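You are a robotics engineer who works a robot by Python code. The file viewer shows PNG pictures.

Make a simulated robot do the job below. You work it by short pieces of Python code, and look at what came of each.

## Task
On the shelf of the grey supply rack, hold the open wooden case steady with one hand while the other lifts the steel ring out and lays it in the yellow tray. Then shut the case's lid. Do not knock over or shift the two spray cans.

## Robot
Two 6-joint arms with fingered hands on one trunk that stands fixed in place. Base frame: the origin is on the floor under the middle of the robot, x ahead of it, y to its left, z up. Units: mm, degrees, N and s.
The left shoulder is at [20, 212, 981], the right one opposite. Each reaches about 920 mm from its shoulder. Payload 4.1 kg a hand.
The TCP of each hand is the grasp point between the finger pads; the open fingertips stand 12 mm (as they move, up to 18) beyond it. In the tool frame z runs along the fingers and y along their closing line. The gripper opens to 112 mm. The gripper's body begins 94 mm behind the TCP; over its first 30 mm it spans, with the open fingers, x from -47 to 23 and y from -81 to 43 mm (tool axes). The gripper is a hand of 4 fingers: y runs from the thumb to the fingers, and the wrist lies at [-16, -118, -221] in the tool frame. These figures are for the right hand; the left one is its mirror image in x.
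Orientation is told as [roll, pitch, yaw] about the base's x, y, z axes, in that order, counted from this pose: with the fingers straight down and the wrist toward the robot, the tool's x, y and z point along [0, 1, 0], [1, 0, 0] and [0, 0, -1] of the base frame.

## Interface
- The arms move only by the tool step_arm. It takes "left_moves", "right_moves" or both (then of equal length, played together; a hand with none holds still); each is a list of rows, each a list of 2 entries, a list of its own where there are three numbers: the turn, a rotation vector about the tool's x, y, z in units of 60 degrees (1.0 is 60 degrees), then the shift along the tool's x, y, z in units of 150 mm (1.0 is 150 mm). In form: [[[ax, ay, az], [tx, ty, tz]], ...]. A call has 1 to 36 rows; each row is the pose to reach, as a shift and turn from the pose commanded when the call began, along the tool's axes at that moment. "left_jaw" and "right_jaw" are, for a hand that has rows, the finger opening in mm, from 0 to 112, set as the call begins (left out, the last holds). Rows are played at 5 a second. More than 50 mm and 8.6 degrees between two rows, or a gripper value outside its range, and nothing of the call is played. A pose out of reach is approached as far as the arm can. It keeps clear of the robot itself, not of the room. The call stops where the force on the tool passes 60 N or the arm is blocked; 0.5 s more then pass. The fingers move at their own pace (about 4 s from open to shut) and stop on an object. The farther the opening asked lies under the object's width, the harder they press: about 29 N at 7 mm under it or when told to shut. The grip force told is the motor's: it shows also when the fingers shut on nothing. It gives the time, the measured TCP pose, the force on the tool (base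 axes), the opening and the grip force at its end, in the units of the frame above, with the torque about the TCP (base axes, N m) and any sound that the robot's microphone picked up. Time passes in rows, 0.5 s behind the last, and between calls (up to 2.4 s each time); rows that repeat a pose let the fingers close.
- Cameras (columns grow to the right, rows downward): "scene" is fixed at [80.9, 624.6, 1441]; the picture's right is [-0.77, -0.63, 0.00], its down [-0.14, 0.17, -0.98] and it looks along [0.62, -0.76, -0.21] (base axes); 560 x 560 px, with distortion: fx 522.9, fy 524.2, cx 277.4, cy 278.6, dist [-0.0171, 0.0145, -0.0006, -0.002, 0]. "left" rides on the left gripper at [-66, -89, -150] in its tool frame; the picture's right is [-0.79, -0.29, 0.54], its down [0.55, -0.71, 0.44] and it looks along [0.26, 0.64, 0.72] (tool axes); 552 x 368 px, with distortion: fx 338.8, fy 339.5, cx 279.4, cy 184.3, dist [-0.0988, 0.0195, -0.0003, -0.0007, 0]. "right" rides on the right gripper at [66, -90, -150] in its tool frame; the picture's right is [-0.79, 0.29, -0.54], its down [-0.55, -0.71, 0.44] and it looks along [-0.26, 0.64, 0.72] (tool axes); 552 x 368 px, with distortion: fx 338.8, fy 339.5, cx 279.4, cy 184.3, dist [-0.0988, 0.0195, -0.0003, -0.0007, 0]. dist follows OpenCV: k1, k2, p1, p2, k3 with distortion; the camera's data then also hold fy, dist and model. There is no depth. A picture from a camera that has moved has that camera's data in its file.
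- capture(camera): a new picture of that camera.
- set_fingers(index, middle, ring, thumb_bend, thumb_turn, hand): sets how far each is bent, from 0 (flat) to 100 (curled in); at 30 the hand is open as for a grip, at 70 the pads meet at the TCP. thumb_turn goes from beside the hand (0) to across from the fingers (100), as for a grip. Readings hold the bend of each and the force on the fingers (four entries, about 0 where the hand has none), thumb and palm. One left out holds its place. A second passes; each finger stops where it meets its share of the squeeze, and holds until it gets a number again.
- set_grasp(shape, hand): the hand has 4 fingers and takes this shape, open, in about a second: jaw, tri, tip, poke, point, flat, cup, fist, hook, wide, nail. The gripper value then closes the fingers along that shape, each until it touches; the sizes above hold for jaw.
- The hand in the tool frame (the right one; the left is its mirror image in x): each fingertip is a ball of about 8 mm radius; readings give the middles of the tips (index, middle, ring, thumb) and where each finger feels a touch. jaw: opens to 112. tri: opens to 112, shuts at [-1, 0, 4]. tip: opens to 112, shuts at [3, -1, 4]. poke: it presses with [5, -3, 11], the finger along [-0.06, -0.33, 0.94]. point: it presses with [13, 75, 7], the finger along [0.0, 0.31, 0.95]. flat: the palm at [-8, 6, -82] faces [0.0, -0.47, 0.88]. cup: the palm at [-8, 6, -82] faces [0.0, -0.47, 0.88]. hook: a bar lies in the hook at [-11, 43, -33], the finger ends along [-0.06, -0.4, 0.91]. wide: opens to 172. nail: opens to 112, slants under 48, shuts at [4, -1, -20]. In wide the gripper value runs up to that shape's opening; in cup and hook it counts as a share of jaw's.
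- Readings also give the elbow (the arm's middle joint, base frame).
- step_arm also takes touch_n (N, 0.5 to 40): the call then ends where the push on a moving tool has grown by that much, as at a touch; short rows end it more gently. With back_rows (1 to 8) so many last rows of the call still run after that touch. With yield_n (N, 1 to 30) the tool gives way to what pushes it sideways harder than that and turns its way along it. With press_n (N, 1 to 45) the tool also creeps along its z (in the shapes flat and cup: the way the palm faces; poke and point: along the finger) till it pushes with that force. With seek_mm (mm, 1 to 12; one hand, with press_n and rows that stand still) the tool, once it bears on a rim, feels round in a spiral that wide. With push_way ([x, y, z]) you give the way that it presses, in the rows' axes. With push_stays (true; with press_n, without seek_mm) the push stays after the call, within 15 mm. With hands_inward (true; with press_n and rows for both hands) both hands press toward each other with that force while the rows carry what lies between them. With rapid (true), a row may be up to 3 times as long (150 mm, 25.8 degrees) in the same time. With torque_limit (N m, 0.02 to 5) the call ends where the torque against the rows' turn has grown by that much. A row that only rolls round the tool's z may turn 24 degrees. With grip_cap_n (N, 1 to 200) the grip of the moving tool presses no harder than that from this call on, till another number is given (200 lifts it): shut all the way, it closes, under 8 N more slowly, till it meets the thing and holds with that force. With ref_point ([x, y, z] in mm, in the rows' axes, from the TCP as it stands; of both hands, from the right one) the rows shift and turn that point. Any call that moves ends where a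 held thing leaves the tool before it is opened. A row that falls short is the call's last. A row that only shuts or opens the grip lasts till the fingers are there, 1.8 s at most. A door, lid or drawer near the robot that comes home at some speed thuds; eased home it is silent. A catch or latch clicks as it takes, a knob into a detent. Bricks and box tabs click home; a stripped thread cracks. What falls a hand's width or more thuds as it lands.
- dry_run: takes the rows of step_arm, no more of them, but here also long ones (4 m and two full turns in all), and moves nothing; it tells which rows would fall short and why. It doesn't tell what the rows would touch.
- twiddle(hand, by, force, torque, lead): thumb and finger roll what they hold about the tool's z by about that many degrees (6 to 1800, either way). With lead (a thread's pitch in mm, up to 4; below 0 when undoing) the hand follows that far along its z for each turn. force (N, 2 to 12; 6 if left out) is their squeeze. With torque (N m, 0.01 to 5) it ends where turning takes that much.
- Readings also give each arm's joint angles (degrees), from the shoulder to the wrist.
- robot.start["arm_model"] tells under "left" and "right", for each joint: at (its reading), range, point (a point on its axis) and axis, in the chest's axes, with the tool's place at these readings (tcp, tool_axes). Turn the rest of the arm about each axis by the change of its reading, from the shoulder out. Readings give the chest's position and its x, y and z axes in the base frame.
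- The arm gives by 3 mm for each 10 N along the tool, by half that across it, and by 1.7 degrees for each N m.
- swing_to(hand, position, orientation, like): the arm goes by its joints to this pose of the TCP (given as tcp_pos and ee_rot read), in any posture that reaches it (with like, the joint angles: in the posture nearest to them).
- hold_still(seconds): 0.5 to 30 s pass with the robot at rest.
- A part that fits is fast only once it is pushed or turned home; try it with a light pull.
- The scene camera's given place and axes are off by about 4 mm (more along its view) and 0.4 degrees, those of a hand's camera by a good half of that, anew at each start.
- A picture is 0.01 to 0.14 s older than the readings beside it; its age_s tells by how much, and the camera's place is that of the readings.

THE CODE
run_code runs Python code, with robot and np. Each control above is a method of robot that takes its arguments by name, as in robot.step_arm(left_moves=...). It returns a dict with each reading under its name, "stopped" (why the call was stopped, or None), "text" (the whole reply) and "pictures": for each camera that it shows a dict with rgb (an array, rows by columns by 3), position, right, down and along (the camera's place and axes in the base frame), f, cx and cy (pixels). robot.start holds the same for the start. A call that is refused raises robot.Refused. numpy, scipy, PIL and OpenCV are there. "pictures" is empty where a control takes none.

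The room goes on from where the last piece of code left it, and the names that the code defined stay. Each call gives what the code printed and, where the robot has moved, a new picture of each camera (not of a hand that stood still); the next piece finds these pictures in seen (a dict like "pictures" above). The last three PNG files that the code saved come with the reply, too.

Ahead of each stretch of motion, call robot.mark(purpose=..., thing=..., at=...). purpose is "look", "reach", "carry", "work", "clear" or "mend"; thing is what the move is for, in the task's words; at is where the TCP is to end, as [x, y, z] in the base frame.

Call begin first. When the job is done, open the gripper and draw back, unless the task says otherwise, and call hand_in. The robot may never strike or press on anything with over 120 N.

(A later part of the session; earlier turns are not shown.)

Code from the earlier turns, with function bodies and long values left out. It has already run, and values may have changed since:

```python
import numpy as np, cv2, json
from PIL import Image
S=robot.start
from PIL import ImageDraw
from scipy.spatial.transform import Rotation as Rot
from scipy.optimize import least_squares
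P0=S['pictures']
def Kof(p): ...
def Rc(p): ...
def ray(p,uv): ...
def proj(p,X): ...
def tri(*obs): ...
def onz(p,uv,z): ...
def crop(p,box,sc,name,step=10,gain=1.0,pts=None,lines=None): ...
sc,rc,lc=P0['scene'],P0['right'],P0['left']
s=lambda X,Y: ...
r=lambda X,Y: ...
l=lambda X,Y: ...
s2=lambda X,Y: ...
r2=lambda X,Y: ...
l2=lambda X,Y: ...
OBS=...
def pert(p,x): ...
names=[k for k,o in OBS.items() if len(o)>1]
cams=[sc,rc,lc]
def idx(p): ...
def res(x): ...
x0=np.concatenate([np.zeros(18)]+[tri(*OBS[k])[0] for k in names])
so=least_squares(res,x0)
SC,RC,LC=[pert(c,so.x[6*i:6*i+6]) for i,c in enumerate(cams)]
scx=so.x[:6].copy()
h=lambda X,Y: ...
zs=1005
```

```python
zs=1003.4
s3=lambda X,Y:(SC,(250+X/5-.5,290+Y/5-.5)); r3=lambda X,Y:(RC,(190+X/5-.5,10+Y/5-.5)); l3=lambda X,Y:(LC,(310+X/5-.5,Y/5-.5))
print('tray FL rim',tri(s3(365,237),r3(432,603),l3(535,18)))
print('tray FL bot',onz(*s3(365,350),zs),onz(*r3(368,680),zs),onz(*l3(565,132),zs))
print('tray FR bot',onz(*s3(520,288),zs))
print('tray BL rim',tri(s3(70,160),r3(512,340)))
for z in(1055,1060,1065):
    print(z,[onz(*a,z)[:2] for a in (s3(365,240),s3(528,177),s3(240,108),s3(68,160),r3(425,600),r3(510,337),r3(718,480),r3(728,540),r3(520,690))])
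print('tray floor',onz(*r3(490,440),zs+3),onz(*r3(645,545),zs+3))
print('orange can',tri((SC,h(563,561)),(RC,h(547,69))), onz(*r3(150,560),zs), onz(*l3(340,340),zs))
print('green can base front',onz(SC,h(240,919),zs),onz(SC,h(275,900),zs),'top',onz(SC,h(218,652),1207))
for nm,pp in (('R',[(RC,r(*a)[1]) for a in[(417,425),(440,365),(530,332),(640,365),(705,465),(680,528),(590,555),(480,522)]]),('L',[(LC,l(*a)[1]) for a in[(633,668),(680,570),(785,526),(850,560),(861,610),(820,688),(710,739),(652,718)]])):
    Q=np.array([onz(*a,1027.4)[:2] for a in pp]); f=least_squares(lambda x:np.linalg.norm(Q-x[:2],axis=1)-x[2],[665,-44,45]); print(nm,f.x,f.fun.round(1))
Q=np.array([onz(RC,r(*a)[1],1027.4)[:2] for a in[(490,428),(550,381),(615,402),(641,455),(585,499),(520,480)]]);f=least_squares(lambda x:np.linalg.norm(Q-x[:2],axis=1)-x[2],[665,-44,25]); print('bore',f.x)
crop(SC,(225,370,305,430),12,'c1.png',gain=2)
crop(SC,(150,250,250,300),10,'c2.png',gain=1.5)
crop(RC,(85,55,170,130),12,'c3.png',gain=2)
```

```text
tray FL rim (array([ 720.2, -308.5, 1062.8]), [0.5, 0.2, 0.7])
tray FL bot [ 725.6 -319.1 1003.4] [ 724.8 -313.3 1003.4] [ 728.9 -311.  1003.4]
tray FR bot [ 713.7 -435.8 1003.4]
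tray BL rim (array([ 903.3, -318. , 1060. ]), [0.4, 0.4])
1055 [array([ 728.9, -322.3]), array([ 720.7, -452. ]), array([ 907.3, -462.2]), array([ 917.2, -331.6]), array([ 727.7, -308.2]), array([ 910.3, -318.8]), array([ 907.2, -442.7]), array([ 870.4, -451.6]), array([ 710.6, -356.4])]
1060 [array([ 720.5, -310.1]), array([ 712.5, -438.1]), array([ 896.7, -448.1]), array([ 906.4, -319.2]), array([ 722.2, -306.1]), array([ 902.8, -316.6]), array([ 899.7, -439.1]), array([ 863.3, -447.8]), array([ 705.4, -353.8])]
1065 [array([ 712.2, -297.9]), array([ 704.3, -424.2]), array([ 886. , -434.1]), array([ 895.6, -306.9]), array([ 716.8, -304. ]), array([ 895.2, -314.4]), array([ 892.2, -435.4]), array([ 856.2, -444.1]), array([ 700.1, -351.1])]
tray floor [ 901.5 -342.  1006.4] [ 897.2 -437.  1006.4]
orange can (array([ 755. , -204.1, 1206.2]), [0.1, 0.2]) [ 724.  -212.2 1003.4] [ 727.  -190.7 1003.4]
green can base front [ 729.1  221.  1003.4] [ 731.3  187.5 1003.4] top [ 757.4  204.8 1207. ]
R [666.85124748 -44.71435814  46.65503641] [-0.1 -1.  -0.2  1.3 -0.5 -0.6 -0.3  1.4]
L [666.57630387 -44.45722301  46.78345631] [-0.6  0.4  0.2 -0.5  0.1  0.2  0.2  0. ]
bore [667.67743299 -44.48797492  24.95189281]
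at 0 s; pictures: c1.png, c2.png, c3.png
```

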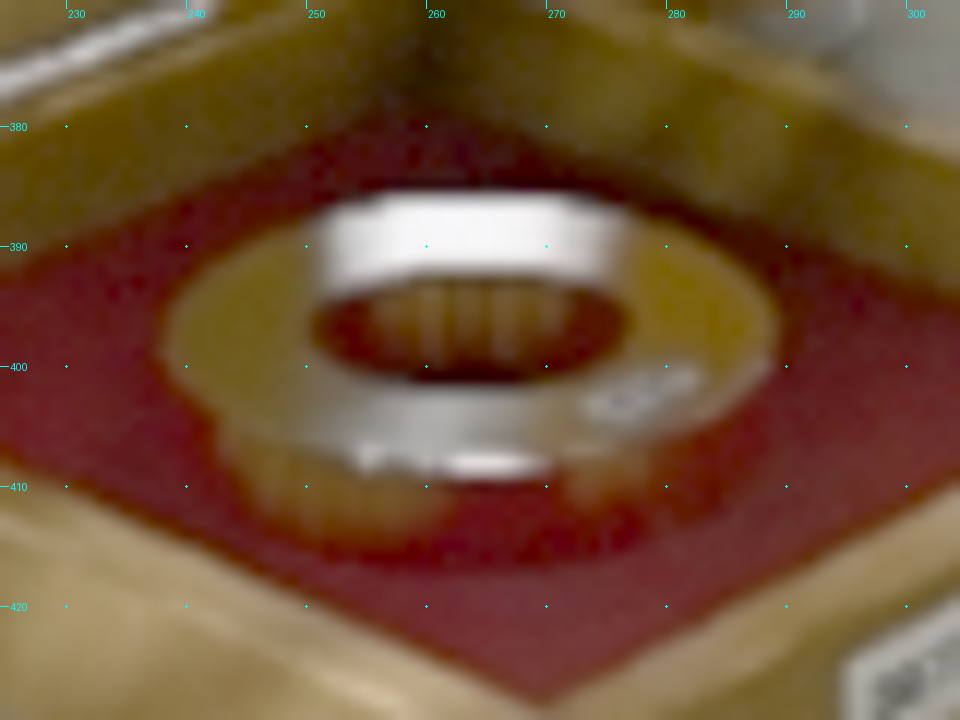

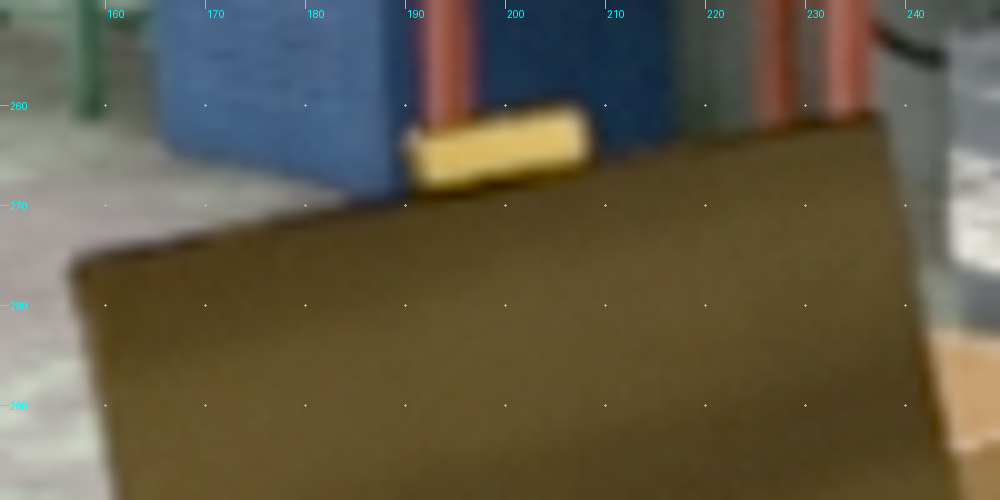

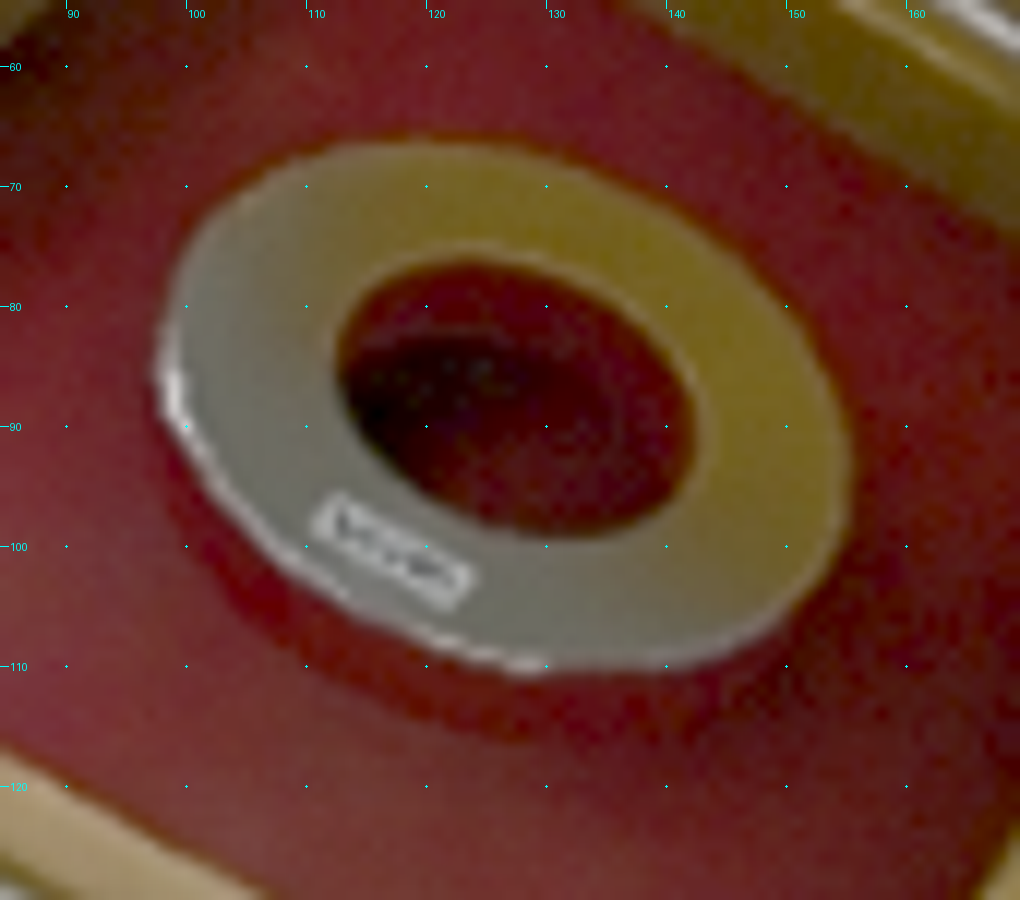

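```python
AM=S['arm_model']; CH=np.array(S['chest position'])
R0=np.array([[0,1,0],[1,0,0],[0,0,-1.]]).T
def Rrpy(r,p,y): return Rot.from_euler('xyz',[r,p,y],degrees=True).as_matrix()@R0
def rpy(R): return Rot.from_matrix(R@R0.T).as_euler('xyz',degrees=True).round(1)
def fk(hd,q):
    m=AM[hd]; R=np.eye(3); t=np.zeros(3); pts=[]
    for i in range(7):
        p=np.array(m['point'][i]); a=np.array(m['axis'][i]); pts.append(R@p+t+CH)
        if a.any():
            Ri=Rot.from_rotvec(a/np.linalg.norm(a)*np.radians(q[i]-m['at'][i])).as_matrix()
            t=t+R@(p-Ri@p); R=R@Ri
    return R@np.array(m['tcp'])+t+CH, R@np.array(m['tool_axes']).T, np.array(pts)
J=[0,1,3,4,5,6]
def ik(hd,p,R,q0):
    rg=np.array(AM[hd]['range'])[J]
    def f(x):
        q=np.zeros(7);q[J]=x;P,Q,_=fk(hd,q)
        return np.concatenate([P-p,200*Rot.from_matrix(Q@R.T).as_rotvec()])
    o=least_squares(f,np.clip(np.array(q0)[J],rg[:,0]+.01,rg[:,1]-.01),bounds=(rg[:,0],rg[:,1]))
    q=np.zeros(7);q[J]=o.x;return q,np.linalg.norm(o.fun)
def show(hd,p,a,q0=None):
    R=Rrpy(*a) if len(np.shape(a))==1 else a
    q,e=ik(hd,np.array(p,float),R,AM[hd]['at'] if q0 is None else q0); pts=fk(hd,q)[2]
    print(hd,np.round(p),rpy(R),'err %.1f'%e,q.round(0),'elb',pts[3].round(),'wr',pts[5].round()); return q
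for y in(0,10,20,30): q=show('right',[667,-44,1023],[0,-2,y])
for p in(-12,-14,-16,-18):
  for y in (-5,-12): show('right',[792,-377,1030],[0,p,y],q)
def Rw(tiltx,pitch,yaw): return Rot.from_euler('y',tiltx,degrees=True).as_matrix()@Rrpy(0,pitch,yaw)
for t in(0,-8,-15):
    show('left',[607,51,1027],Rw(t,-10,-93.3))
show('left',[565,0,1027],[0,-10,-3.3])
for p in(-50,-60,-70):
    show('right',[820,-54,1190],[0,p,-3.3],q); show('left',[820,-54,1190],[0,p,-3.3],q)
    show('right',[550,-38,1045],[0,p,-3.3],q); show('left',[550,-38,1045],[0,p,-3.3],q)
crop(SC,(355,0,560,290),4,'c1.png',gain=1.5,pts=[lc['position'],rc['position'],fk('left',AM['left']['at'])[2][5],fk('left',AM['left']['at'])[2][6]]+[np.array(S[hd+'_tcp_pos'])+Rrpy(*S[hd+'_ee_rot'])@np.array(t) for hd in('left','right') for t in S[hd+'_fingertips']],step=20)
```

```text
right [ 667  -44 1023] [ 0. -2.  0.] err 0.0 [-28.  43.   0.  74. -50.  44.  52.] elb [ 268. -173. 1257.] wr [ 541.  -61. 1240.]
right [ 667  -44 1023] [ 0. -2. 10.] err 0.0 [-27.  42.   0.  73. -41.  40.  36.] elb [ 268. -181. 1258.] wr [ 546.  -82. 1240.]
right [ 667  -44 1023] [ 0. -2. 20.] err 0.0 [-25.  43.   0.  69. -29.  40.  16.] elb [ 273. -185. 1254.] wr [ 554. -103. 1240.]
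right [ 667  -44 1023] [-0. -2. 30.] err 0.0 [-24.  44.   0.  62. -16.  43.  -3.] elb [ 282. -187. 1246.] wr [ 566. -121. 1240.]
right [ 792 -377 1030] [ -0. -12.  -5.] err 8.7 [  1.  59.   0.  18. -20.  51.  -0.] elb [ 359. -274. 1126.] wr [ 618. -375. 1215.]
right [ 792 -377 1030] [ -0. -12. -12.] err 5.4 [  0.  60.   0.  20. -29.  50.  11.] elb [ 360. -266. 1127.] wr [ 624. -357. 1217.]
right [ 792 -377 1030] [ -0. -14.  -5.] err 3.6 [  2.  59.   0.  18. -20.  50.  -1.] elb [ 359. -275. 1125.] wr [ 618. -377. 1213.]
right [ 792 -377 1030] [  0. -14. -12.] err 0.1 [  0.  60.   0.  20. -29.  49.  11.] elb [ 360. -266. 1126.] wr [ 624. -358. 1216.]
right [ 792 -377 1030] [  0. -16.  -5.] err 0.0 [  2.  55.   0.  28. -21.  43.   1.] elb [ 347. -284. 1147.] wr [ 617. -378. 1210.]
right [ 792 -377 1030] [  0. -16. -12.] err 0.0 [  1.  52.   0.  40. -36.  37.  20.] elb [ 336. -284. 1167.] wr [ 618. -357. 1210.]
right [ 792 -377 1030] [  0. -18.  -5.] err 0.0 [  2.  51.   0.  39. -25.  34.   6.] elb [ 332. -294. 1170.] wr [ 610. -378. 1204.]
right [ 792 -377 1030] [  0. -18. -12.] err 0.0 [  1.  49.   0.  48. -42.  30.  27.] elb [ 324. -292. 1182.] wr [ 612. -356. 1204.]
left [ 607   51 1027] [  0.  -10.  -93.3] err 1.6 [-14.  64.   0.   7.  27. 103. -72.] elb [ 361.  179. 1130.] wr [ 630.  205. 1224.]
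left [ 607   51 1027] [  8.1  -9.4 -94.7] err 0.0 [-14.  50.   0.  38.  25.  82. -84.] elb [ 319.  212. 1204.] wr [ 605.  205. 1226.]
left [ 607   51 1027] [ 15.2  -8.8 -95.8] err 0.0 [-15.  44.   0.  51.  25.  71. -92.] elb [ 295.  226. 1233.] wr [ 580.  205. 1224.]
left [ 565    0 1027] [ -0.  -10.   -3.3] err 0.0 [-34.  28.   0. 110. -83.  35.  92.] elb [ 192.  207. 1312.] wr [ 411.   25. 1224.]
right [ 820  -54 1190] [  0.  -50.   -3.3] err 0.0 [ -20.   50.    0.   61. -127.   30.  112.] elb [ 310. -188. 1214.] wr [ 574.  -56. 1242.]
left [ 820  -54 1190] [  0.  -50.   -3.3] err 0.0 [ -27.   60.    0.   46. -114.   27.   99.] elb [ 324.  120. 1178.] wr [ 576.  -23. 1242.]
right [ 550  -38 1045] [  0.  -50.   -3.3] err 0.0 [ -27.   29.    0.  138. -148.   77.  153.] elb [ 209. -229. 1302.] wr [ 304.  -40. 1097.]
left [ 550  -38 1045] [  0.  -50.   -3.3] err 0.0 [-47.  35.   0. 115.  50. -65. -43.] elb [ 187.  142. 1307.] wr [ 306.   -7. 1097.]
right [ 820  -54 1190] [ -0.  -60.   -3.3] err 0.0 [ -17.   50.    0.   66. -151.   37.  133.] elb [ 314. -203. 1210.] wr [ 569.  -56. 1198.]
left [ 820  -54 1190] [ -0.  -60.   -3.3] err 0.0 [ -23.   58.    0.   54. -145.   33.  128.] elb [ 328.  142. 1180.] wr [ 571.  -23. 1198.]
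right [ 550  -38 1045] [ -0.  -60.   -3.3] err 0.0 [-42.  36.   0. 125.  42. -84. -33.] elb [ 206. -151. 1298.] wr [ 299.  -40. 1053.]
left [ 550  -38 1045] [ -0.  -60.   -3.3] err 0.0 [-47.  40.   0. 120.  42. -80. -33.] elb [ 204.  116. 1291.] wr [ 301.   -7. 1053.]
right [ 820  -54 1190] [ -0.  -70.   -3.3] err 0.0 [-26.  53.   0.  55.  34. -42. -55.] elb [ 307. -150. 1211.] wr [ 571.  -56. 1155.]
left [ 820  -54 1190] [ -0.  -70.   -3.3] err 0.0 [-31.  61.   0.  40.  40. -35. -61.] elb [ 314.   93. 1178.] wr [ 573.  -23. 1155.]
right [ 550  -38 1045] [ -0.  -70.   -3.3] err 0.0 [ -40.   43.    0.  128.   36. -100.  -27.] elb [ 235. -126. 1274.] wr [ 301.  -40. 1010.]
left [ 550  -38 1045] [ -0.  -70.   -3.3] err 0.0 [-46.  47.   0. 122.  35. -96. -28.] elb [ 227.   91. 1267.] wr [ 303.   -7. 1010.]
at 0 s; pictures: c1.png
```

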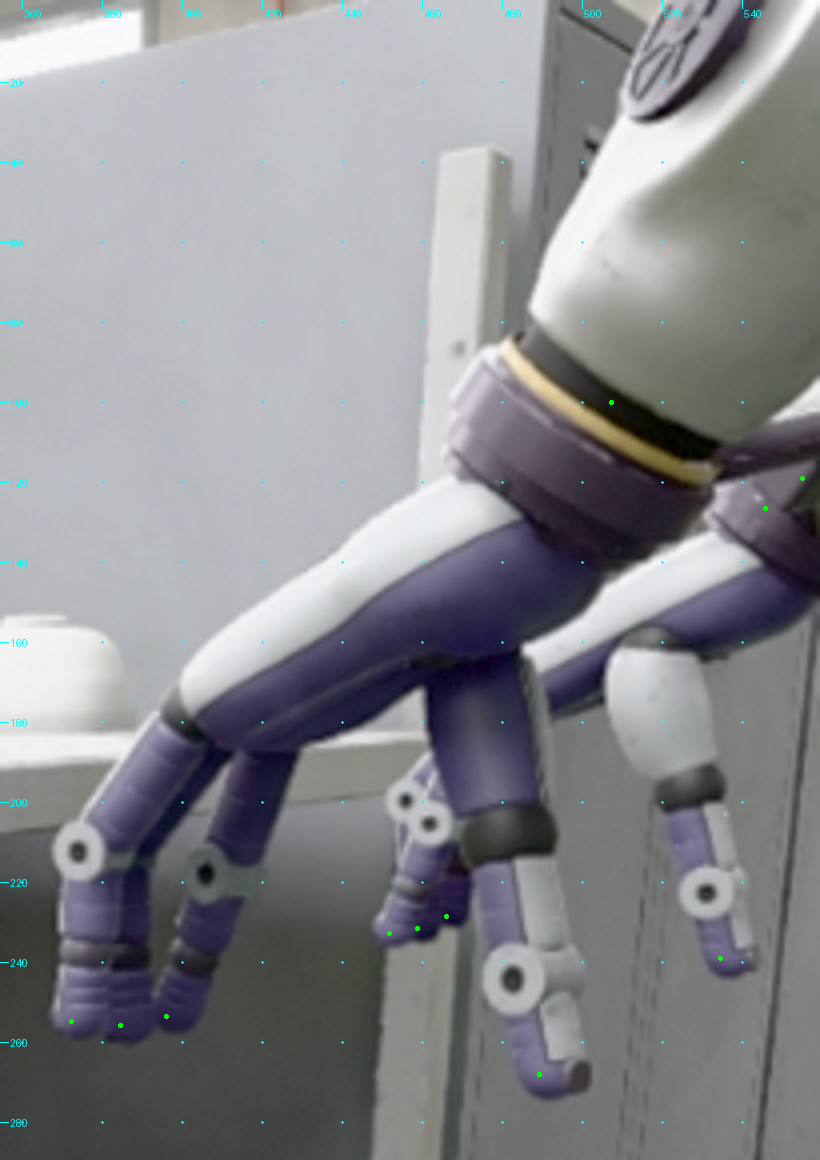

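```python
from scipy.spatial.transform import Slerp
from scipy.interpolate import BSpline
RK=Rot.from_euler('z',-3.3,degrees=True).as_matrix(); C0=np.array([666.7,-44.6,0])
W=lambda x,y,z:C0+RK@np.array([x,y,z],float)
Lo=lambda p:(np.array(p)-C0)@RK
CMD={hd:(np.array(S[hd+'_tcp_pos']),Rrpy(*S[hd+'_ee_rot'])) for hd in('left','right')}
last=S
def rows(hd,poses):
    p0,Q=CMD[hd]
    return [[(Rot.from_matrix(Q.T@R).as_rotvec(degrees=True)/60).tolist(),(Q.T@(p-p0)/150).tolist()] for p,R in poses]
def path(ctrl,vmm=40,vdeg=7,ease=True,k=3,nmin=2):
    # B-spline through control poses, timed with soft ends
    n=len(ctrl);k=min(k,n-1);Q=ctrl[0][1]
    X=np.array([np.r_[p,Rot.from_matrix(Q.T@R).as_rotvec()] for p,R in ctrl])
    b=BSpline(np.r_[[0]*k,np.linspace(0,1,n-k+1),[1]*k],X,k); u=np.linspace(0,1,400);Y=b(u);d=np.diff(Y,axis=0)
    c=np.r_[0,np.cumsum(np.maximum(np.linalg.norm(d[:,:3],axis=1)/vmm,np.degrees(np.linalg.norm(d[:,3:],axis=1))/vdeg))]
    N=nmin
    while True:
        w=np.array([min(1,(i+1)/3,(N-i)/3) if ease else 1 for i in range(N)])
        if w.sum()>=c[-1]:break
        N+=1
    Z=b(np.interp(np.cumsum(w)/w.sum()*c[-1],c,u))
    return [(z[:3],Q@Rot.from_rotvec(z[3:]).as_matrix()) for z in Z]
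def rep(o,hs=('left','right')):
    print('t',o['time'],'stopped',o['stopped'],{k:v for k,v in o.items() if 'sound' in k})
    for hd in hs: print(hd,{k[len(hd)+1:]:v for k,v in o.items() if k.startswith(hd+'_')})
def go(L=None,R=None,**kw):
    global last
    a={}
    if L:a['left_moves']=rows('left',L)
    if R:a['right_moves']=rows('right',R)
    o=robot.step_arm(**a,**kw); last=o
    for hd,P in(('left',L),('right',R)):
        if P: CMD[hd]=P[-1] if not o['stopped'] else meas(hd)
    rep(o); return o
def meas(hd): return np.array(last[hd+'_tcp_pos']),Rrpy(*last[hd+'_ee_rot'])
def spheres(hd,p,R,q,op=112):
    m=1 if hd=='right' else -1; a=op/2+8; out=[]
    def seg(A,B,r0,r1,n=5):
        for t in np.linspace(0,1,n): out.append(np.r_[p+R@((np.array(A)*(1-t)+np.array(B)*t)*[m,1,1]),r0+(r1-r0)*t])
    pip=35+(a-8)*.62
    for x in(12,-11,-36):
        seg([x,a,4],[x*1.1,pip,-38],9,12);seg([x*1.1,pip,-38],[x,38,-72],12,13); seg([x*.9,38,-72],[x*.5-8,-45,-130],14,24)
    seg([0,-a,2],[0,-20-a*.55,-50],10,13);seg([0,-20-a*.55,-50],[3,-48,-105],15,22)
    seg([-16,-62,-145],[-16,-118,-221],38,48); seg([66,-90,-150],[30,-80,-155],22,15,3)
    pts=fk(hd,q)[2]
    for t in np.linspace(0,1,8): out.append(np.r_[pts[5]*(1-t)+pts[3]*t,48+12*t])
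    return np.array(out)
def boxd(X,lo,hi): return np.linalg.norm(np.maximum(0,np.maximum(np.array(lo)-X,X-np.array(hi))),axis=1)
def clear(Sp):
    X=Lo(Sp[:,:3]);r=Sp[:,3];D={}
    D['upper']=boxd(X,[-146,-500,1373],[300,400,1402]);D['shelf']=boxd(X,[-146,-500,975],[300,400,1003.4])
    D['postR']=boxd(X,[-150,-525,0],[-105,-480,1700]);D['postL']=boxd(X,[-150,365,0],[-105,410,1700])
    for n,c in(('orange',[755,-204]),('green',[757,205])):
        D[n]=np.hypot(np.maximum(0,np.linalg.norm(Sp[:,:2]-c,axis=1)-31),np.maximum(0,Sp[:,2]-1207))
    return {k:float((v-r).min()) for k,v in D.items()}
def check(L=None,R=None,lo=112,ro=112,verbose=False):
    n=len(L or R);q={hd:last[hd+'_joint angles'] for hd in('left','right')};M={}
    for i in range(n):
        Sp={}
        for hd,P,op in(('left',L,lo),('right',R,ro)):
            p,Q=P[i] if P else CMD[hd]; qq,e=ik(hd,p,Q,q[hd]); dq=np.abs(qq-q[hd]).max(); q[hd]=qq
            Sp[hd]=spheres(hd,p,Q,qq,op)
            if P:
                for k,v in clear(Sp[hd]).items(): M[hd[0]+k]=min(M.get(hd[0]+k,(1e9,0)),(round(v),i))
                if verbose or e>.5 or dq>15: print(i,hd,p.round(),rpy(Q),qq.round(),'err %.1f dq %.0f'%(e,dq))
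        A,B=Sp['left'],Sp['right']; d=(np.linalg.norm(A[:,None,:3]-B[None,:,:3],axis=2)-A[:,3,None]-B[None,:,3]).min()
        M['hh']=min(M.get('hh',(1e9,0)),(round(d),i))
    print(n,'rows',M)
    a={}
    if L:a['left_moves']=rows('left',L)
    if R:a['right_moves']=rows('right',R)
    print(robot.dry_run(**a)['text'])
RL=RK@Rw(-10,-6,-90); pL=W(-62,92,1026.5)
RR=Rrpy(0,-3,12); pR=np.array([666.7,-44.6,1027.])
ctlL=[CMD['left'],(np.array([335,70,1190.]),RK@Rw(-3,-2,-35)),(np.array([450,80,1075.]),RK@Rw(-9,-5,-75)),(pL+[0,0,45],RL)]
ctlR=[CMD['right'],(np.array([350,-195,1180.]),Rrpy(0,-3,-4)),(np.array([480,-130,1068.]),Rrpy(0,-5,8)),(pR+[0,0,45],RR)]
PL=path(ctlL,42,7.5);PR=path(ctlR,42,7.5,nmin=len(PL));PL=path(ctlL,42,7.5,nmin=len(PR))
check(PL,PR,lo=50,verbose=True)
```

```text
0 left [ 318.   56. 1326.] [  0.1  -0.4 -11.4] [-67.   9.   0.  70. -38.  94.  43.] err 0.0 dq 5
0 right [ 336. -205. 1325.] [ 0.2 -0.2 -8.7] [-55.  -1.   0.  75. -45.  99.  47.] err 0.0 dq 4
1 left [ 322.   58. 1304.] [  0.2  -1.1 -16. ] [-65.   5.   0.  78. -36.  87.  41.] err 0.0 dq 8
1 right [ 341. -202. 1300.] [ 0.2 -0.7 -7.7] [-54.  -4.   0.  83. -44.  93.  49.] err 0.0 dq 9
2 left [ 331.   61. 1274.] [  0.6  -2.2 -22.8] [-61.   1.   0.  87. -33.  77.  35.] err 0.0 dq 10
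2 right [ 351. -196. 1263.] [ 0.2 -1.4 -6.1] [-51.  -6.   0.  93. -44.  84.  51.] err 0.0 dq 10
3 left [ 342.   64. 1245.] [  1.2  -3.2 -29.7] [-57.  -1.   0.  94. -30.  68.  27.] err 0.0 dq 9
3 right [ 367. -188. 1229.] [ 0.2 -2.  -4.2] [-48.  -7.   0. 101. -44.  76.  52.] err 0.0 dq 9
4 left [ 356.   66. 1219.] [  1.9  -4.1 -36.6] [-52.  -2.   0.  99. -26.  60.  17.] err 0.0 dq 10
4 right [ 386. -178. 1197.] [ 0.2 -2.6 -2.2] [-44.  -6.   0. 107. -45.  67.  53.] err 0.0 dq 9
5 left [ 372.   68. 1194.] [  2.8  -4.9 -43.5] [-47.  -1.   0. 101. -20.  54.   5.] err 0.0 dq 12
5 right [ 410. -166. 1169.] [ 0.1 -3.  -0.2] [-41.  -4.   0. 111. -46.  59.  53.] err 0.0 dq 8
6 left [ 391.   69. 1171.] [  3.7  -5.6 -50.5] [-42.   0.   0. 101. -12.  49. -10.] err 0.0 dq 15
6 right [ 436. -153. 1144.] [ 0.1 -3.4  1.8] [-37.   0.   0. 112. -48.  52.  53.] err 0.0 dq 7
7 left [ 412.   69. 1149.] [  4.8  -6.1 -57.4] [-36.   4.   0.  99.  -3.  48. -26.] err 0.0 dq 16
7 right [ 465. -139. 1123.] [ 0.1 -3.6  3.8] [-35.   4.   0. 112. -49.  46.  53.] err 0.0 dq 6
8 left [ 436.   69. 1129.] [  5.9  -6.5 -64.4] [-31.   8.   0.  95.   5.  49. -42.] err 0.0 dq 16
8 right [ 496. -124. 1106.] [ 0.  -3.8  5.6] [-32.  10.   0. 109. -50.  42.  52.] err 0.0 dq 5
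9 left [ 464.   68. 1111.] [  7.   -6.7 -71.4] [-27.  14.   0.  89.  12.  52. -56.] err 0.0 dq 14
9 right [ 529. -109. 1093.] [ 0.  -3.8  7.3] [-31.  15.   0. 105. -50.  39.  50.] err 0.0 dq 6
10 left [ 497.   66. 1095.] [  8.   -6.7 -78.4] [-23.  21.   0.  80.  17.  58. -67.] err 0.0 dq 11
10 right [ 563.  -93. 1083.] [ 0.  -3.7  8.8] [-29.  21.   0.  99. -48.  38.  46.] err 0.0 dq 6
11 left [ 534.   62. 1082.] [  9.   -6.5 -84.8] [-20.  29.   0.  68.  19.  65. -75.] err 0.0 dq 12
11 right [ 597.  -77. 1076.] [-0.  -3.6 10.1] [-29.  27.   0.  90. -45.  39.  41.] err 0.0 dq 9
12 left [ 572.   57. 1075.] [  9.6  -6.3 -90.2] [-18.  38.   0.  53.  20.  75. -79.] err 0.0 dq 16
12 right [ 632.  -61. 1073.] [-0.  -3.3 11.1] [-28.  34.   0.  79. -40.  42.  34.] err 0.0 dq 11
13 left [ 597.   53. 1072.] [  9.9  -6.  -93.1] [-18.  47.   0.  37.  21.  83. -79.] err 0.0 dq 16
13 right [ 655.  -50. 1072.] [-0.  -3.1 11.7] [-28.  39.   0.  69. -36.  45.  29.] err 0.0 dq 9
14 left [ 610.   51. 1071.] [ 10.1  -5.9 -94.3] [-17.  53.   0.  24.  21.  91. -78.] err 0.0 dq 13
14 right [ 667.  -45. 1072.] [ 0. -3. 12.] [-28.  42.   0.  63. -35.  47.  27.] err 0.0 dq 6
15 rows {'lupper': (42, 11), 'lshelf': (53, 13), 'lpostR': (514, 14), 'lpostL': (79, 12), 'lorange': (194, 14), 'lgreen': (92, 14), 'rupper': (38, 13), 'rshelf': (53, 13), 'rpostR': (264, 0), 'rpostL': (305, 14), 'rorange': (85, 12), 'rgreen': (181, 14), 'hh': (34, 14)}
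every row is in reach
left fingertips at the last pose, as now bent (base frame): [[594.0, -12.0, 1072.0], [616.0, -14.0, 1076.0], [638.0, -15.0, 1084.0], [615.0, 114.0, 1063.0]]
right fingertips at the last pose, as now bent (base frame): [[726.0, -20.0, 1071.0], [732.0, -42.0, 1071.0], [736.0, -65.0, 1075.0], [604.0, -58.0, 1066.0]]
at 0 s; pictures: scene
```

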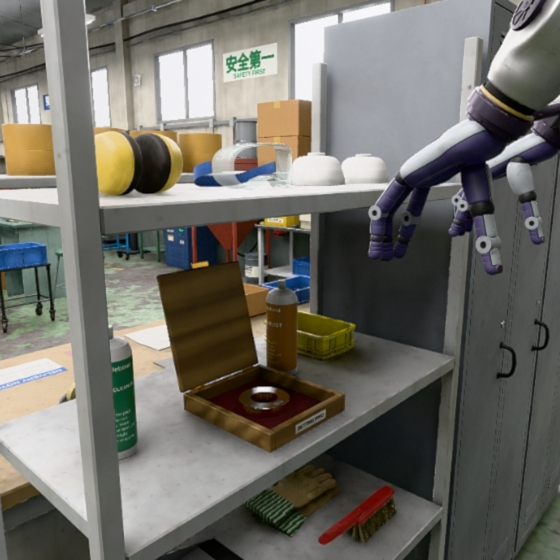

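```python
RL=RK@Rw(-14,-6,-90); pL=W(-62,92,1027)
ctlL=[CMD['left'],(np.array([335,70,1190.]),RK@Rw(-4,-2,-35)),(np.array([450,80,1070.]),RK@Rw(-12,-5,-75)),(pL+[0,0,42],RL)]
ctlR[-1]=(pR+[0,0,42],RR)
PL=path(ctlL,42,7.5);PR=path(ctlR,42,7.5,nmin=len(PL));PL=path(ctlL,42,7.5,nmin=len(PR))
check(PL,PR,lo=50)
robot.mark(purpose='reach',thing='wooden case (left hand) and steel ring (right hand)',at=PR[-1][0].tolist())
o=robot.set_grasp(shape='tri',hand='right'); print(o['right_fingertips'])
o=go(PL,PR,left_jaw=44,right_jaw=112)
```

```text
7 left [ 412.   69. 1147.] [  6.6  -7.1 -57.5] [-37.   3.   0. 102.  -5.  45. -25.] err 0.0 dq 16
8 left [ 436.   69. 1127.] [  8.1  -7.4 -64.6] [-32.   7.   0.  98.   4.  45. -42.] err 0.0 dq 17
9 left [ 464.   68. 1108.] [  9.6  -7.5 -71.6] [-27.  12.   0.  92.  11.  48. -57.] err 0.0 dq 15
15 rows {'lupper': (49, 12), 'lshelf': (50, 14), 'lpostR': (514, 14), 'lpostL': (81, 12), 'lorange': (196, 14), 'lgreen': (102, 14), 'rupper': (41, 12), 'rshelf': (50, 13), 'rpostR': (264, 0), 'rpostL': (305, 14), 'rorange': (85, 12), 'rgreen': (181, 14), 'hh': (34, 14)}
every row is in reach
left fingertips at the last pose, as now bent (base frame): [[594.0, -12.0, 1068.0], [616.0, -14.0, 1074.0], [637.0, -15.0, 1084.0], [615.0, 114.0, 1060.0]]
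right fingertips at the last pose, as now bent (base frame): [[726.0, -20.0, 1068.0], [732.0, -42.0, 1068.0], [736.0, -65.0, 1072.0], [604.0, -58.0, 1063.0]]
[[11.8, 62.7, 4.1], [-11.5, 63.3, 3.9], [-27.3, -18.3, -38.5], [0.3, -64.1, 2.0]]
t 4.4 stopped None {}
left {'tcp_pos': [608.5, 50.9, 1069.0], 'ee_rot': [13.9, -5.8, -94.6], 'force': [0.9, 0.5, 0.0], 'wrist_torque': [0.01, 0.03, 0.02], 'gripper_width': 43.4, 'gripper_force': 0.0, 'shape': 'jaw', 'bend': [54.0, 54.0, 54.0, 55.0, 100.0], 'finger forces': [0.0, 0.0, 0.0, 0.0, 0.0, 0.0], 'fingertips': [[-8.6, 29.7, 4.2], [10.0, 29.8, 3.9], [31.5, 30.3, 0.0], [1.3, -31.7, 2.4]], 'joint angles': [-17.8, 46.1, 0.0, 39.2, 20.5, 79.6, -83.5], 'elbow': [301.0, 208.7, 1227.6]}
right {'tcp_pos': [665.9, -46.2, 1068.0], 'ee_rot': [-0.2, -2.9, 11.8], 'force': [-0.3, 0.5, -1.0], 'wrist_torque': [0.01, 0.02, -0.04], 'gripper_width': 111.8, 'gripper_force': 0.0, 'shape': 'tri', 'bend': [30.0, 30.0, 93.0, 30.0, 97.0], 'finger forces': [0.0, 0.0, 0.0, 0.1, 0.1, 0.0], 'fingertips': [[11.8, 62.7, 4.1], [-11.5, 63.3, 3.9], [-27.1, -21.6, -44.7], [0.3, -64.1, 2.0]], 'joint angles': [-28.0, 41.7, 0.0, 65.0, -35.3, 46.5, 27.8], 'elbow': [263.0, -177.5, 1261.2]}
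at 4 s; pictures: scene, right, left
```

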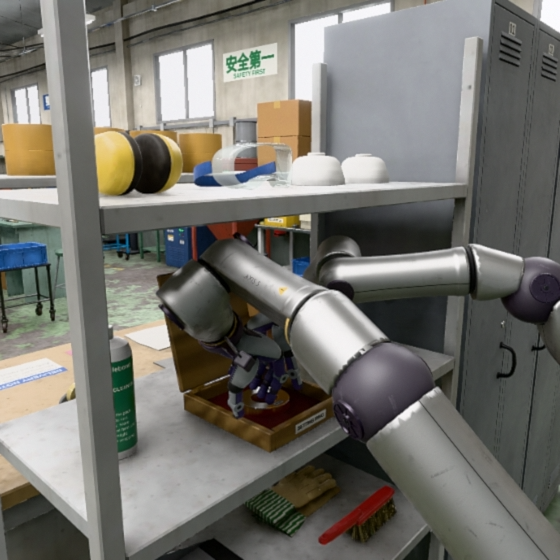

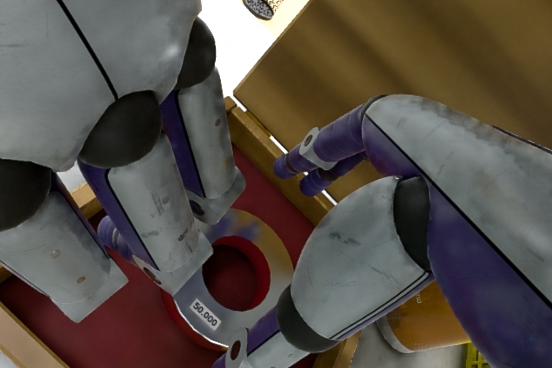

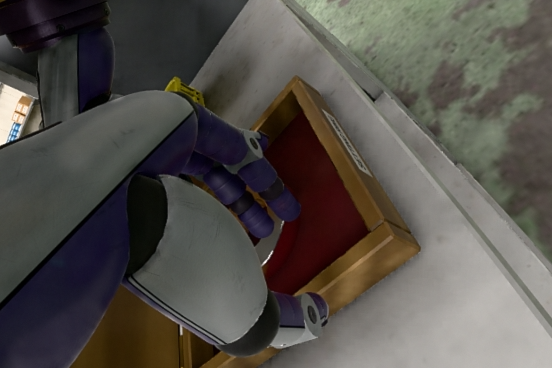

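```python
P1=dict(seen)
def circ(c,r,z,n=33): t=np.linspace(0,2*np.pi,n); return np.c_[c[0]+r*np.cos(t),c[1]+r*np.sin(t),np.full(n,z)]
def rect(a,b,z): return [W(-a,-b,z),W(a,-b,z),W(a,b,z),W(-a,b,z),W(-a,-b,z)]
CASE=[rect(109.5,98.5,1033.3),rect(109.5,98.5,1003.4),rect(97.5,86.5,1033.3),rect(97.5,86.5,1010.6)]
RING=[circ(C0,46.7,1027.4),circ(C0,25,1027.4),circ(C0,46.7,1010.6),circ(C0,25,1010.6)]
crop(P1['right'],(130,80,480,368),3,'c1.png',gain=1.7,lines=CASE+RING+[circ([755,-204],30,1003.4)],step=20)
crop(P1['left'],(150,50,450,368),3,'c2.png',gain=1.7,lines=CASE+RING,step=20)
crop(pert(P1['scene'],scx),(160,280,360,460),5,'c3.png',gain=1.7,step=20)
```

```text
at 4 s; pictures: c1.png, c2.png, c3.png
```

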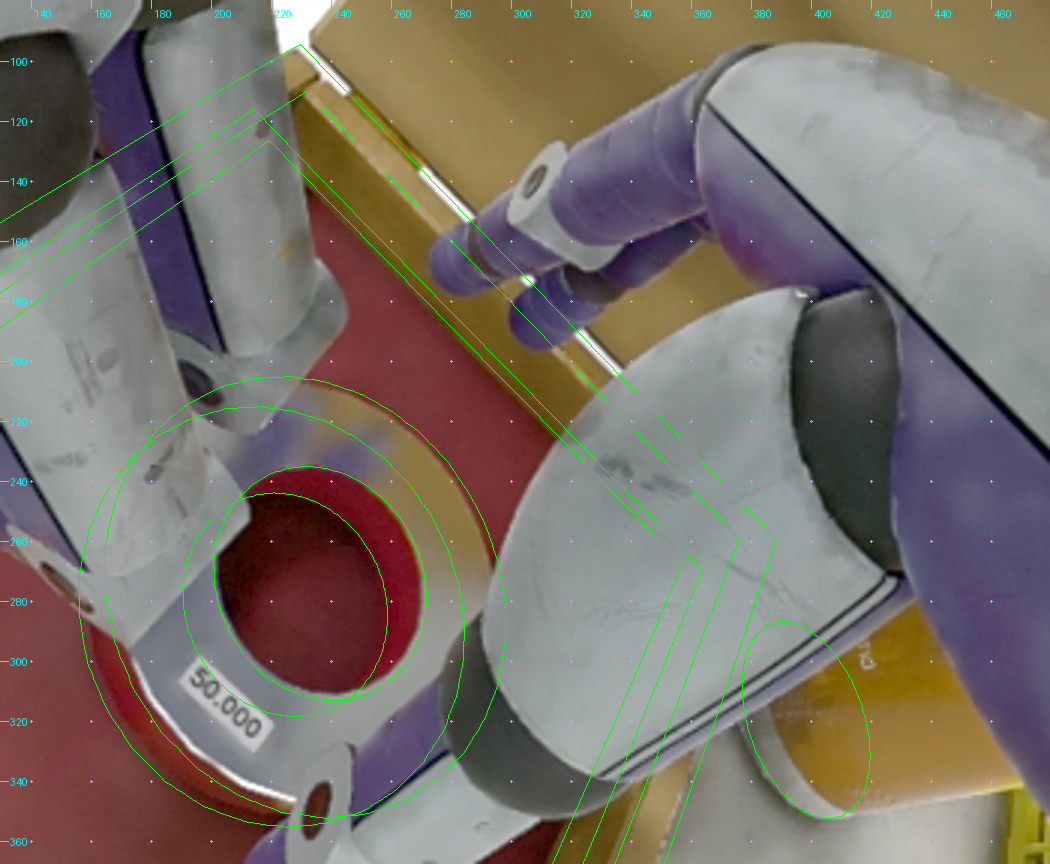

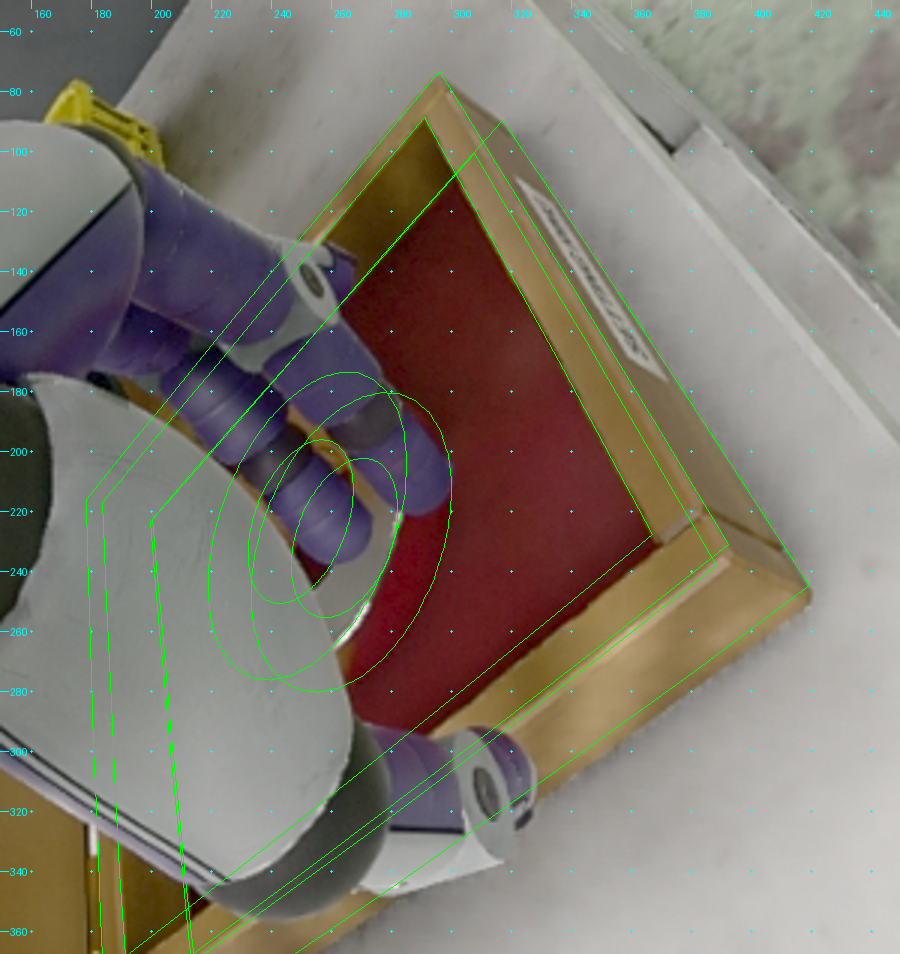

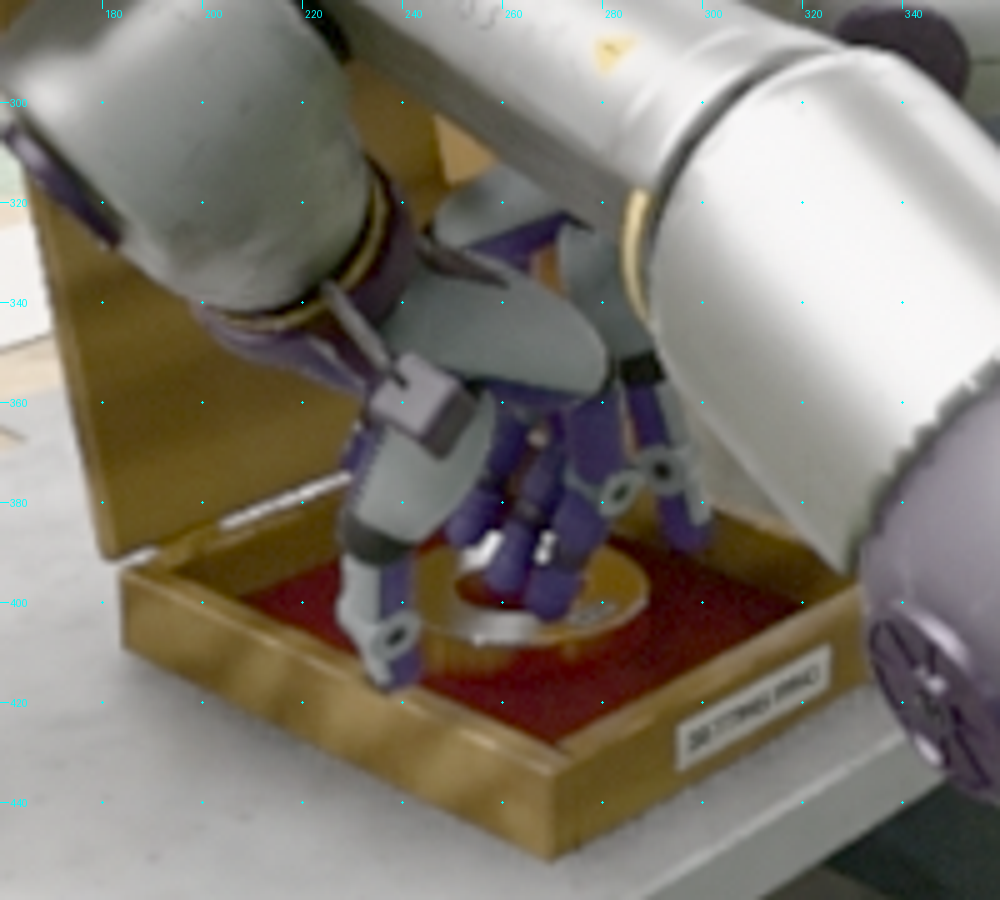

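```python
for hd in CMD: CMD[hd]=meas(hd)
pL=W(-63,93,1025); RR=Rrpy(0,-2.2,12); pR=np.array([667,-44.5,1023.4])
PL=path([CMD['left'],(pL,RL)],12,5,nmin=6);PR=path([CMD['right'],(pR,RR)],12,5,nmin=6)
print(len(PL),len(PR))
robot.mark(purpose='reach',thing='wooden case (left hand) and steel ring (right hand)',at=pR.tolist())
o=go(PL,PR,touch_n=5)
if not o['stopped']:
    robot.mark(purpose='work',thing='hold the wooden case steady',at=pL.tolist())
    o=go([CMD['left']],left_jaw=0,grip_cap_n=18)
```

```text
6 6
t 6.8 stopped None {}
left {'tcp_pos': [611.3, 51.6, 1024.2], 'ee_rot': [14.1, -5.8, -95.0], 'force': [0.2, 0.3, -1.1], 'wrist_torque': [-0.01, -0.02, 0.0], 'gripper_width': 43.4, 'gripper_force': 0.1, 'shape': 'jaw', 'bend': [54.0, 54.0, 54.0, 55.0, 100.0], 'finger forces': [0.0, 0.0, 0.1, 0.0, 0.0, 0.0], 'fingertips': [[-8.6, 29.7, 4.2], [10.0, 29.8, 3.9], [31.5, 30.3, 0.0], [1.3, -31.7, 2.4]], 'joint angles': [-16.1, 45.4, 0.0, 48.7, 21.8, 72.2, -88.8], 'elbow': [296.7, 218.0, 1229.7]}
right {'tcp_pos': [667.7, -43.8, 1023.9], 'ee_rot': [0.1, -2.3, 12.2], 'force': [1.0, 0.1, 0.4], 'wrist_torque': [-0.03, -0.01, -0.03], 'gripper_width': 111.8, 'gripper_force': 0.1, 'shape': 'tri', 'bend': [30.0, 30.0, 93.0, 30.0, 97.0], 'finger forces': [0.0, 0.0, 0.1, 0.1, 0.0, 0.0], 'fingertips': [[11.8, 62.7, 4.1], [-11.5, 63.3, 3.9], [-27.1, -21.6, -44.7], [0.3, -64.1, 2.0]], 'joint angles': [-26.4, 42.3, 0.0, 72.4, -38.8, 39.6, 32.1], 'elbow': [270.2, -183.4, 1256.5]}
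t 9.3 stopped None {}
left {'tcp_pos': [611.2, 51.7, 1024.6], 'ee_rot': [14.1, -5.7, -95.0], 'force': [-0.1, 1.0, -0.5], 'mean force': [0.01, -0.3, 0.28], 'wrist_torque': [0.08, -0.01, -0.09], 'gripper_width': 6.6, 'gripper_force': 18.0, 'shape': 'jaw', 'bend': [69.0, 68.0, 68.0, 67.0, 100.0], 'finger forces': [8.6, 4.8, 3.1, 0.0, 16.9, 0.0], 'fingertips': [[-6.8, 9.3, 4.5], [11.0, 10.6, 3.7], [29.2, 11.8, 0.2], [0.2, -13.0, 2.7]], 'touch': [[-6.7, 5.2, 4.3], [11.4, 4.5, 4.1], [28.3, 5.2, 0.2], [0.5, -6.5, 3.9]], 'joint angles': [-16.1, 45.3, 0.0, 48.8, 21.7, 72.1, -88.7], 'elbow': [299.4, 214.4, 1231.9]}
right {'tcp_pos': [667.6, -43.8, 1024.0], 'ee_rot': [0.1, -2.3, 12.2], 'force': [-0.6, -0.7, 0.3], 'mean force': [-0.04, -0.06, 0.12], 'wrist_torque': [0.02, 0.04, 0.02], 'gripper_width': 111.8, 'gripper_force': 0.1, 'shape': 'tri', 'bend': [30.0, 30.0, 93.0, 30.0, 97.0], 'finger forces': [0.2, 0.0, 0.0, 0.0, 0.0, 0.1], 'fingertips': [[11.8, 62.7, 4.1], [-11.5, 63.3, 3.9], [-27.1, -21.6, -44.7], [0.3, -64.1, 2.0]], 'joint angles': [-26.4, 42.3, 0.0, 72.4, -38.8, 39.6, 32.0], 'elbow': [270.2, -183.4, 1256.5]}
at 9 s; pictures: scene, right, left
```

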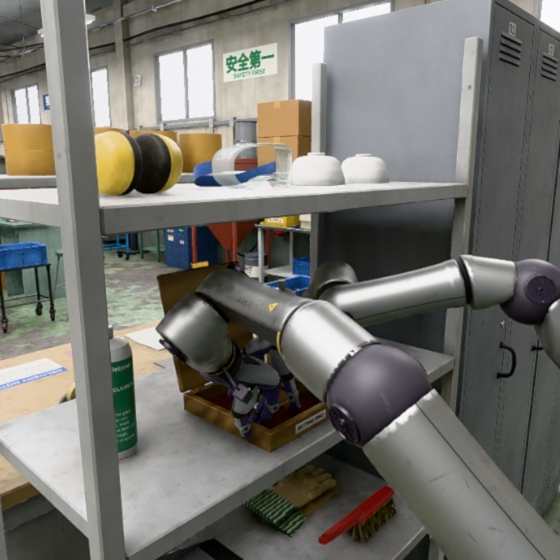

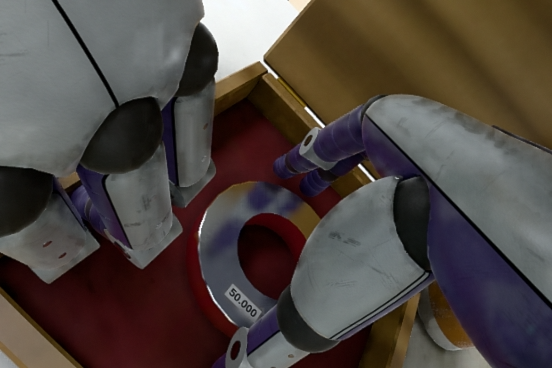

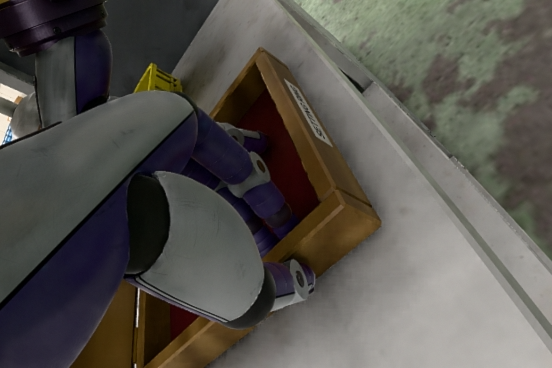

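```python
CMD['right']=(np.array([667.5,-43.9,1023.9]),Rrpy(0.1,-2.3,12.2)); CMD['left']=(np.array([611.0,51.7,1024.6]),CMD['left'][1])
robot.mark(purpose='reach',thing='steel ring',at=pR.tolist())
o=go(R=[(np.array([667.3,-44.2,1023.3]),CMD['right'][1])],right_jaw=80,grip_cap_n=200)
crop(o['pictures']['right'],(150,120,420,368),4,'c1.png',gain=1.7,lines=RING,step=20)
```

```text
t 10.6 stopped None {}
left {'tcp_pos': [611.2, 51.7, 1024.6], 'ee_rot': [14.1, -5.7, -95.0], 'force': [0.0, 0.7, 0.6], 'wrist_torque': [0.02, -0.04, -0.06], 'gripper_width': 6.5, 'gripper_force': 18.0, 'shape': 'jaw', 'bend': [69.0, 68.0, 68.0, 67.0, 100.0], 'finger forces': [8.6, 4.9, 3.1, 0.1, 17.1, 0.1], 'fingertips': [[-6.8, 9.3, 4.5], [11.0, 10.6, 3.7], [29.2, 11.8, 0.2], [0.2, -13.0, 2.7]], 'touch': [[-6.7, 4.9, 3.9], [10.8, 5.7, 3.4], [29.0, 4.7, -0.5], [-0.3, -7.3, 4.4]], 'joint angles': [-16.1, 45.3, 0.0, 48.8, 21.7, 72.1, -88.7], 'elbow': [299.4, 214.4, 1231.9]}
right {'tcp_pos': [667.0, -43.4, 1023.4], 'ee_rot': [0.0, -2.2, 12.2], 'force': [0.4, 0.7, 0.4], 'wrist_torque': [-0.05, 0.04, 0.0], 'gripper_width': 80.1, 'gripper_force': 12.0, 'shape': 'tri', 'bend': [39.0, 43.0, 99.0, 42.0, 99.0], 'finger forces': [11.8, 6.8, 0.1, 0.0, 17.7, 0.0], 'fingertips': [[11.4, 50.5, 4.7], [-11.5, 45.6, 3.5], [-27.0, -23.9, -55.3], [0.3, -45.0, 3.6]], 'touch': [[10.0, 44.7, 1.9], [-10.4, 39.4, 4.2], None, [0.0, -39.7, 4.6]], 'joint angles': [-26.4, 42.4, 0.0, 72.5, -38.9, 39.5, 32.2], 'elbow': [270.2, -183.4, 1256.5]}
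Traceback (most recent call last):
  File "code11", line 5, in <module>
    crop(o['pictures']['right'],(150,120,420,368),4,'c1.png',gain=1.7,lines=RING,step=20)
         ~~~~~~~~~~~~~^^^^^^^^^
KeyError: 'right'
at 11 s; pictures: scene, right
```

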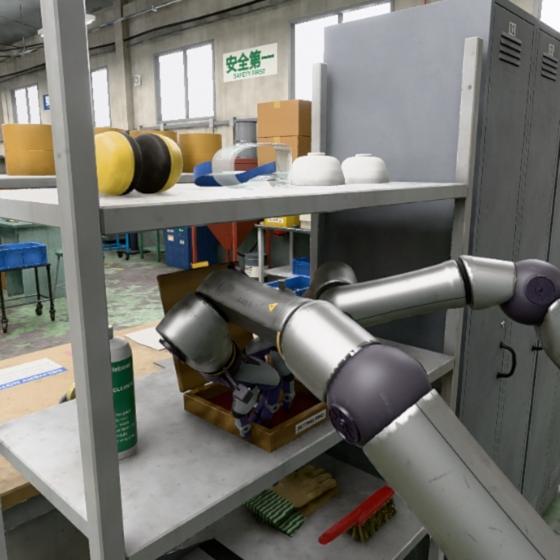

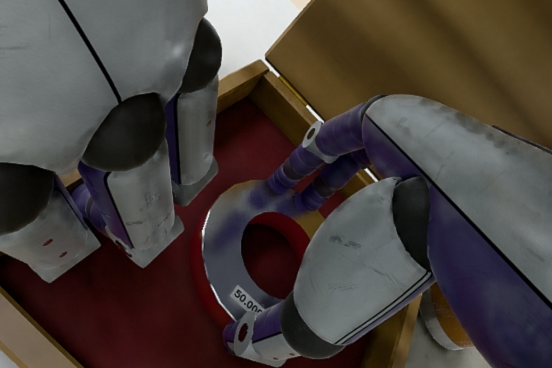

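```python
p=seen['right']; pm,Rm=meas('right')
tips=[pm+Rm@np.array(t) for t in last['right_fingertips']]+[pm+Rm@np.array(t) for t in last['right_touch'] if t]
print(np.round(tips,1)); print([np.linalg.norm(t[:2]-C0[:2]).round(1) for t in tips])
crop(p,(170,140,370,368),5,'c1.png',gain=1.7,lines=RING,pts=tips,step=20)
crop(p,(170,140,370,368),5,'c2.png',gain=2,step=200)
```

```text
[[ 714.1  -21.6 1020.6]
 [ 714.1  -45.  1021.7]
 [ 647.3  -75.3 1077.7]
 [ 623.1  -52.6 1018.1]
 [ 708.6  -24.2 1023.2]
 [ 707.8  -45.2 1020.7]
 [ 628.4  -51.7 1017.3]]
[np.float64(52.7), np.float64(47.4), np.float64(36.3), np.float64(44.3), np.float64(46.6), np.float64(41.1), np.float64(39.0)]
at 11 s; pictures: c1.png, c2.png
```

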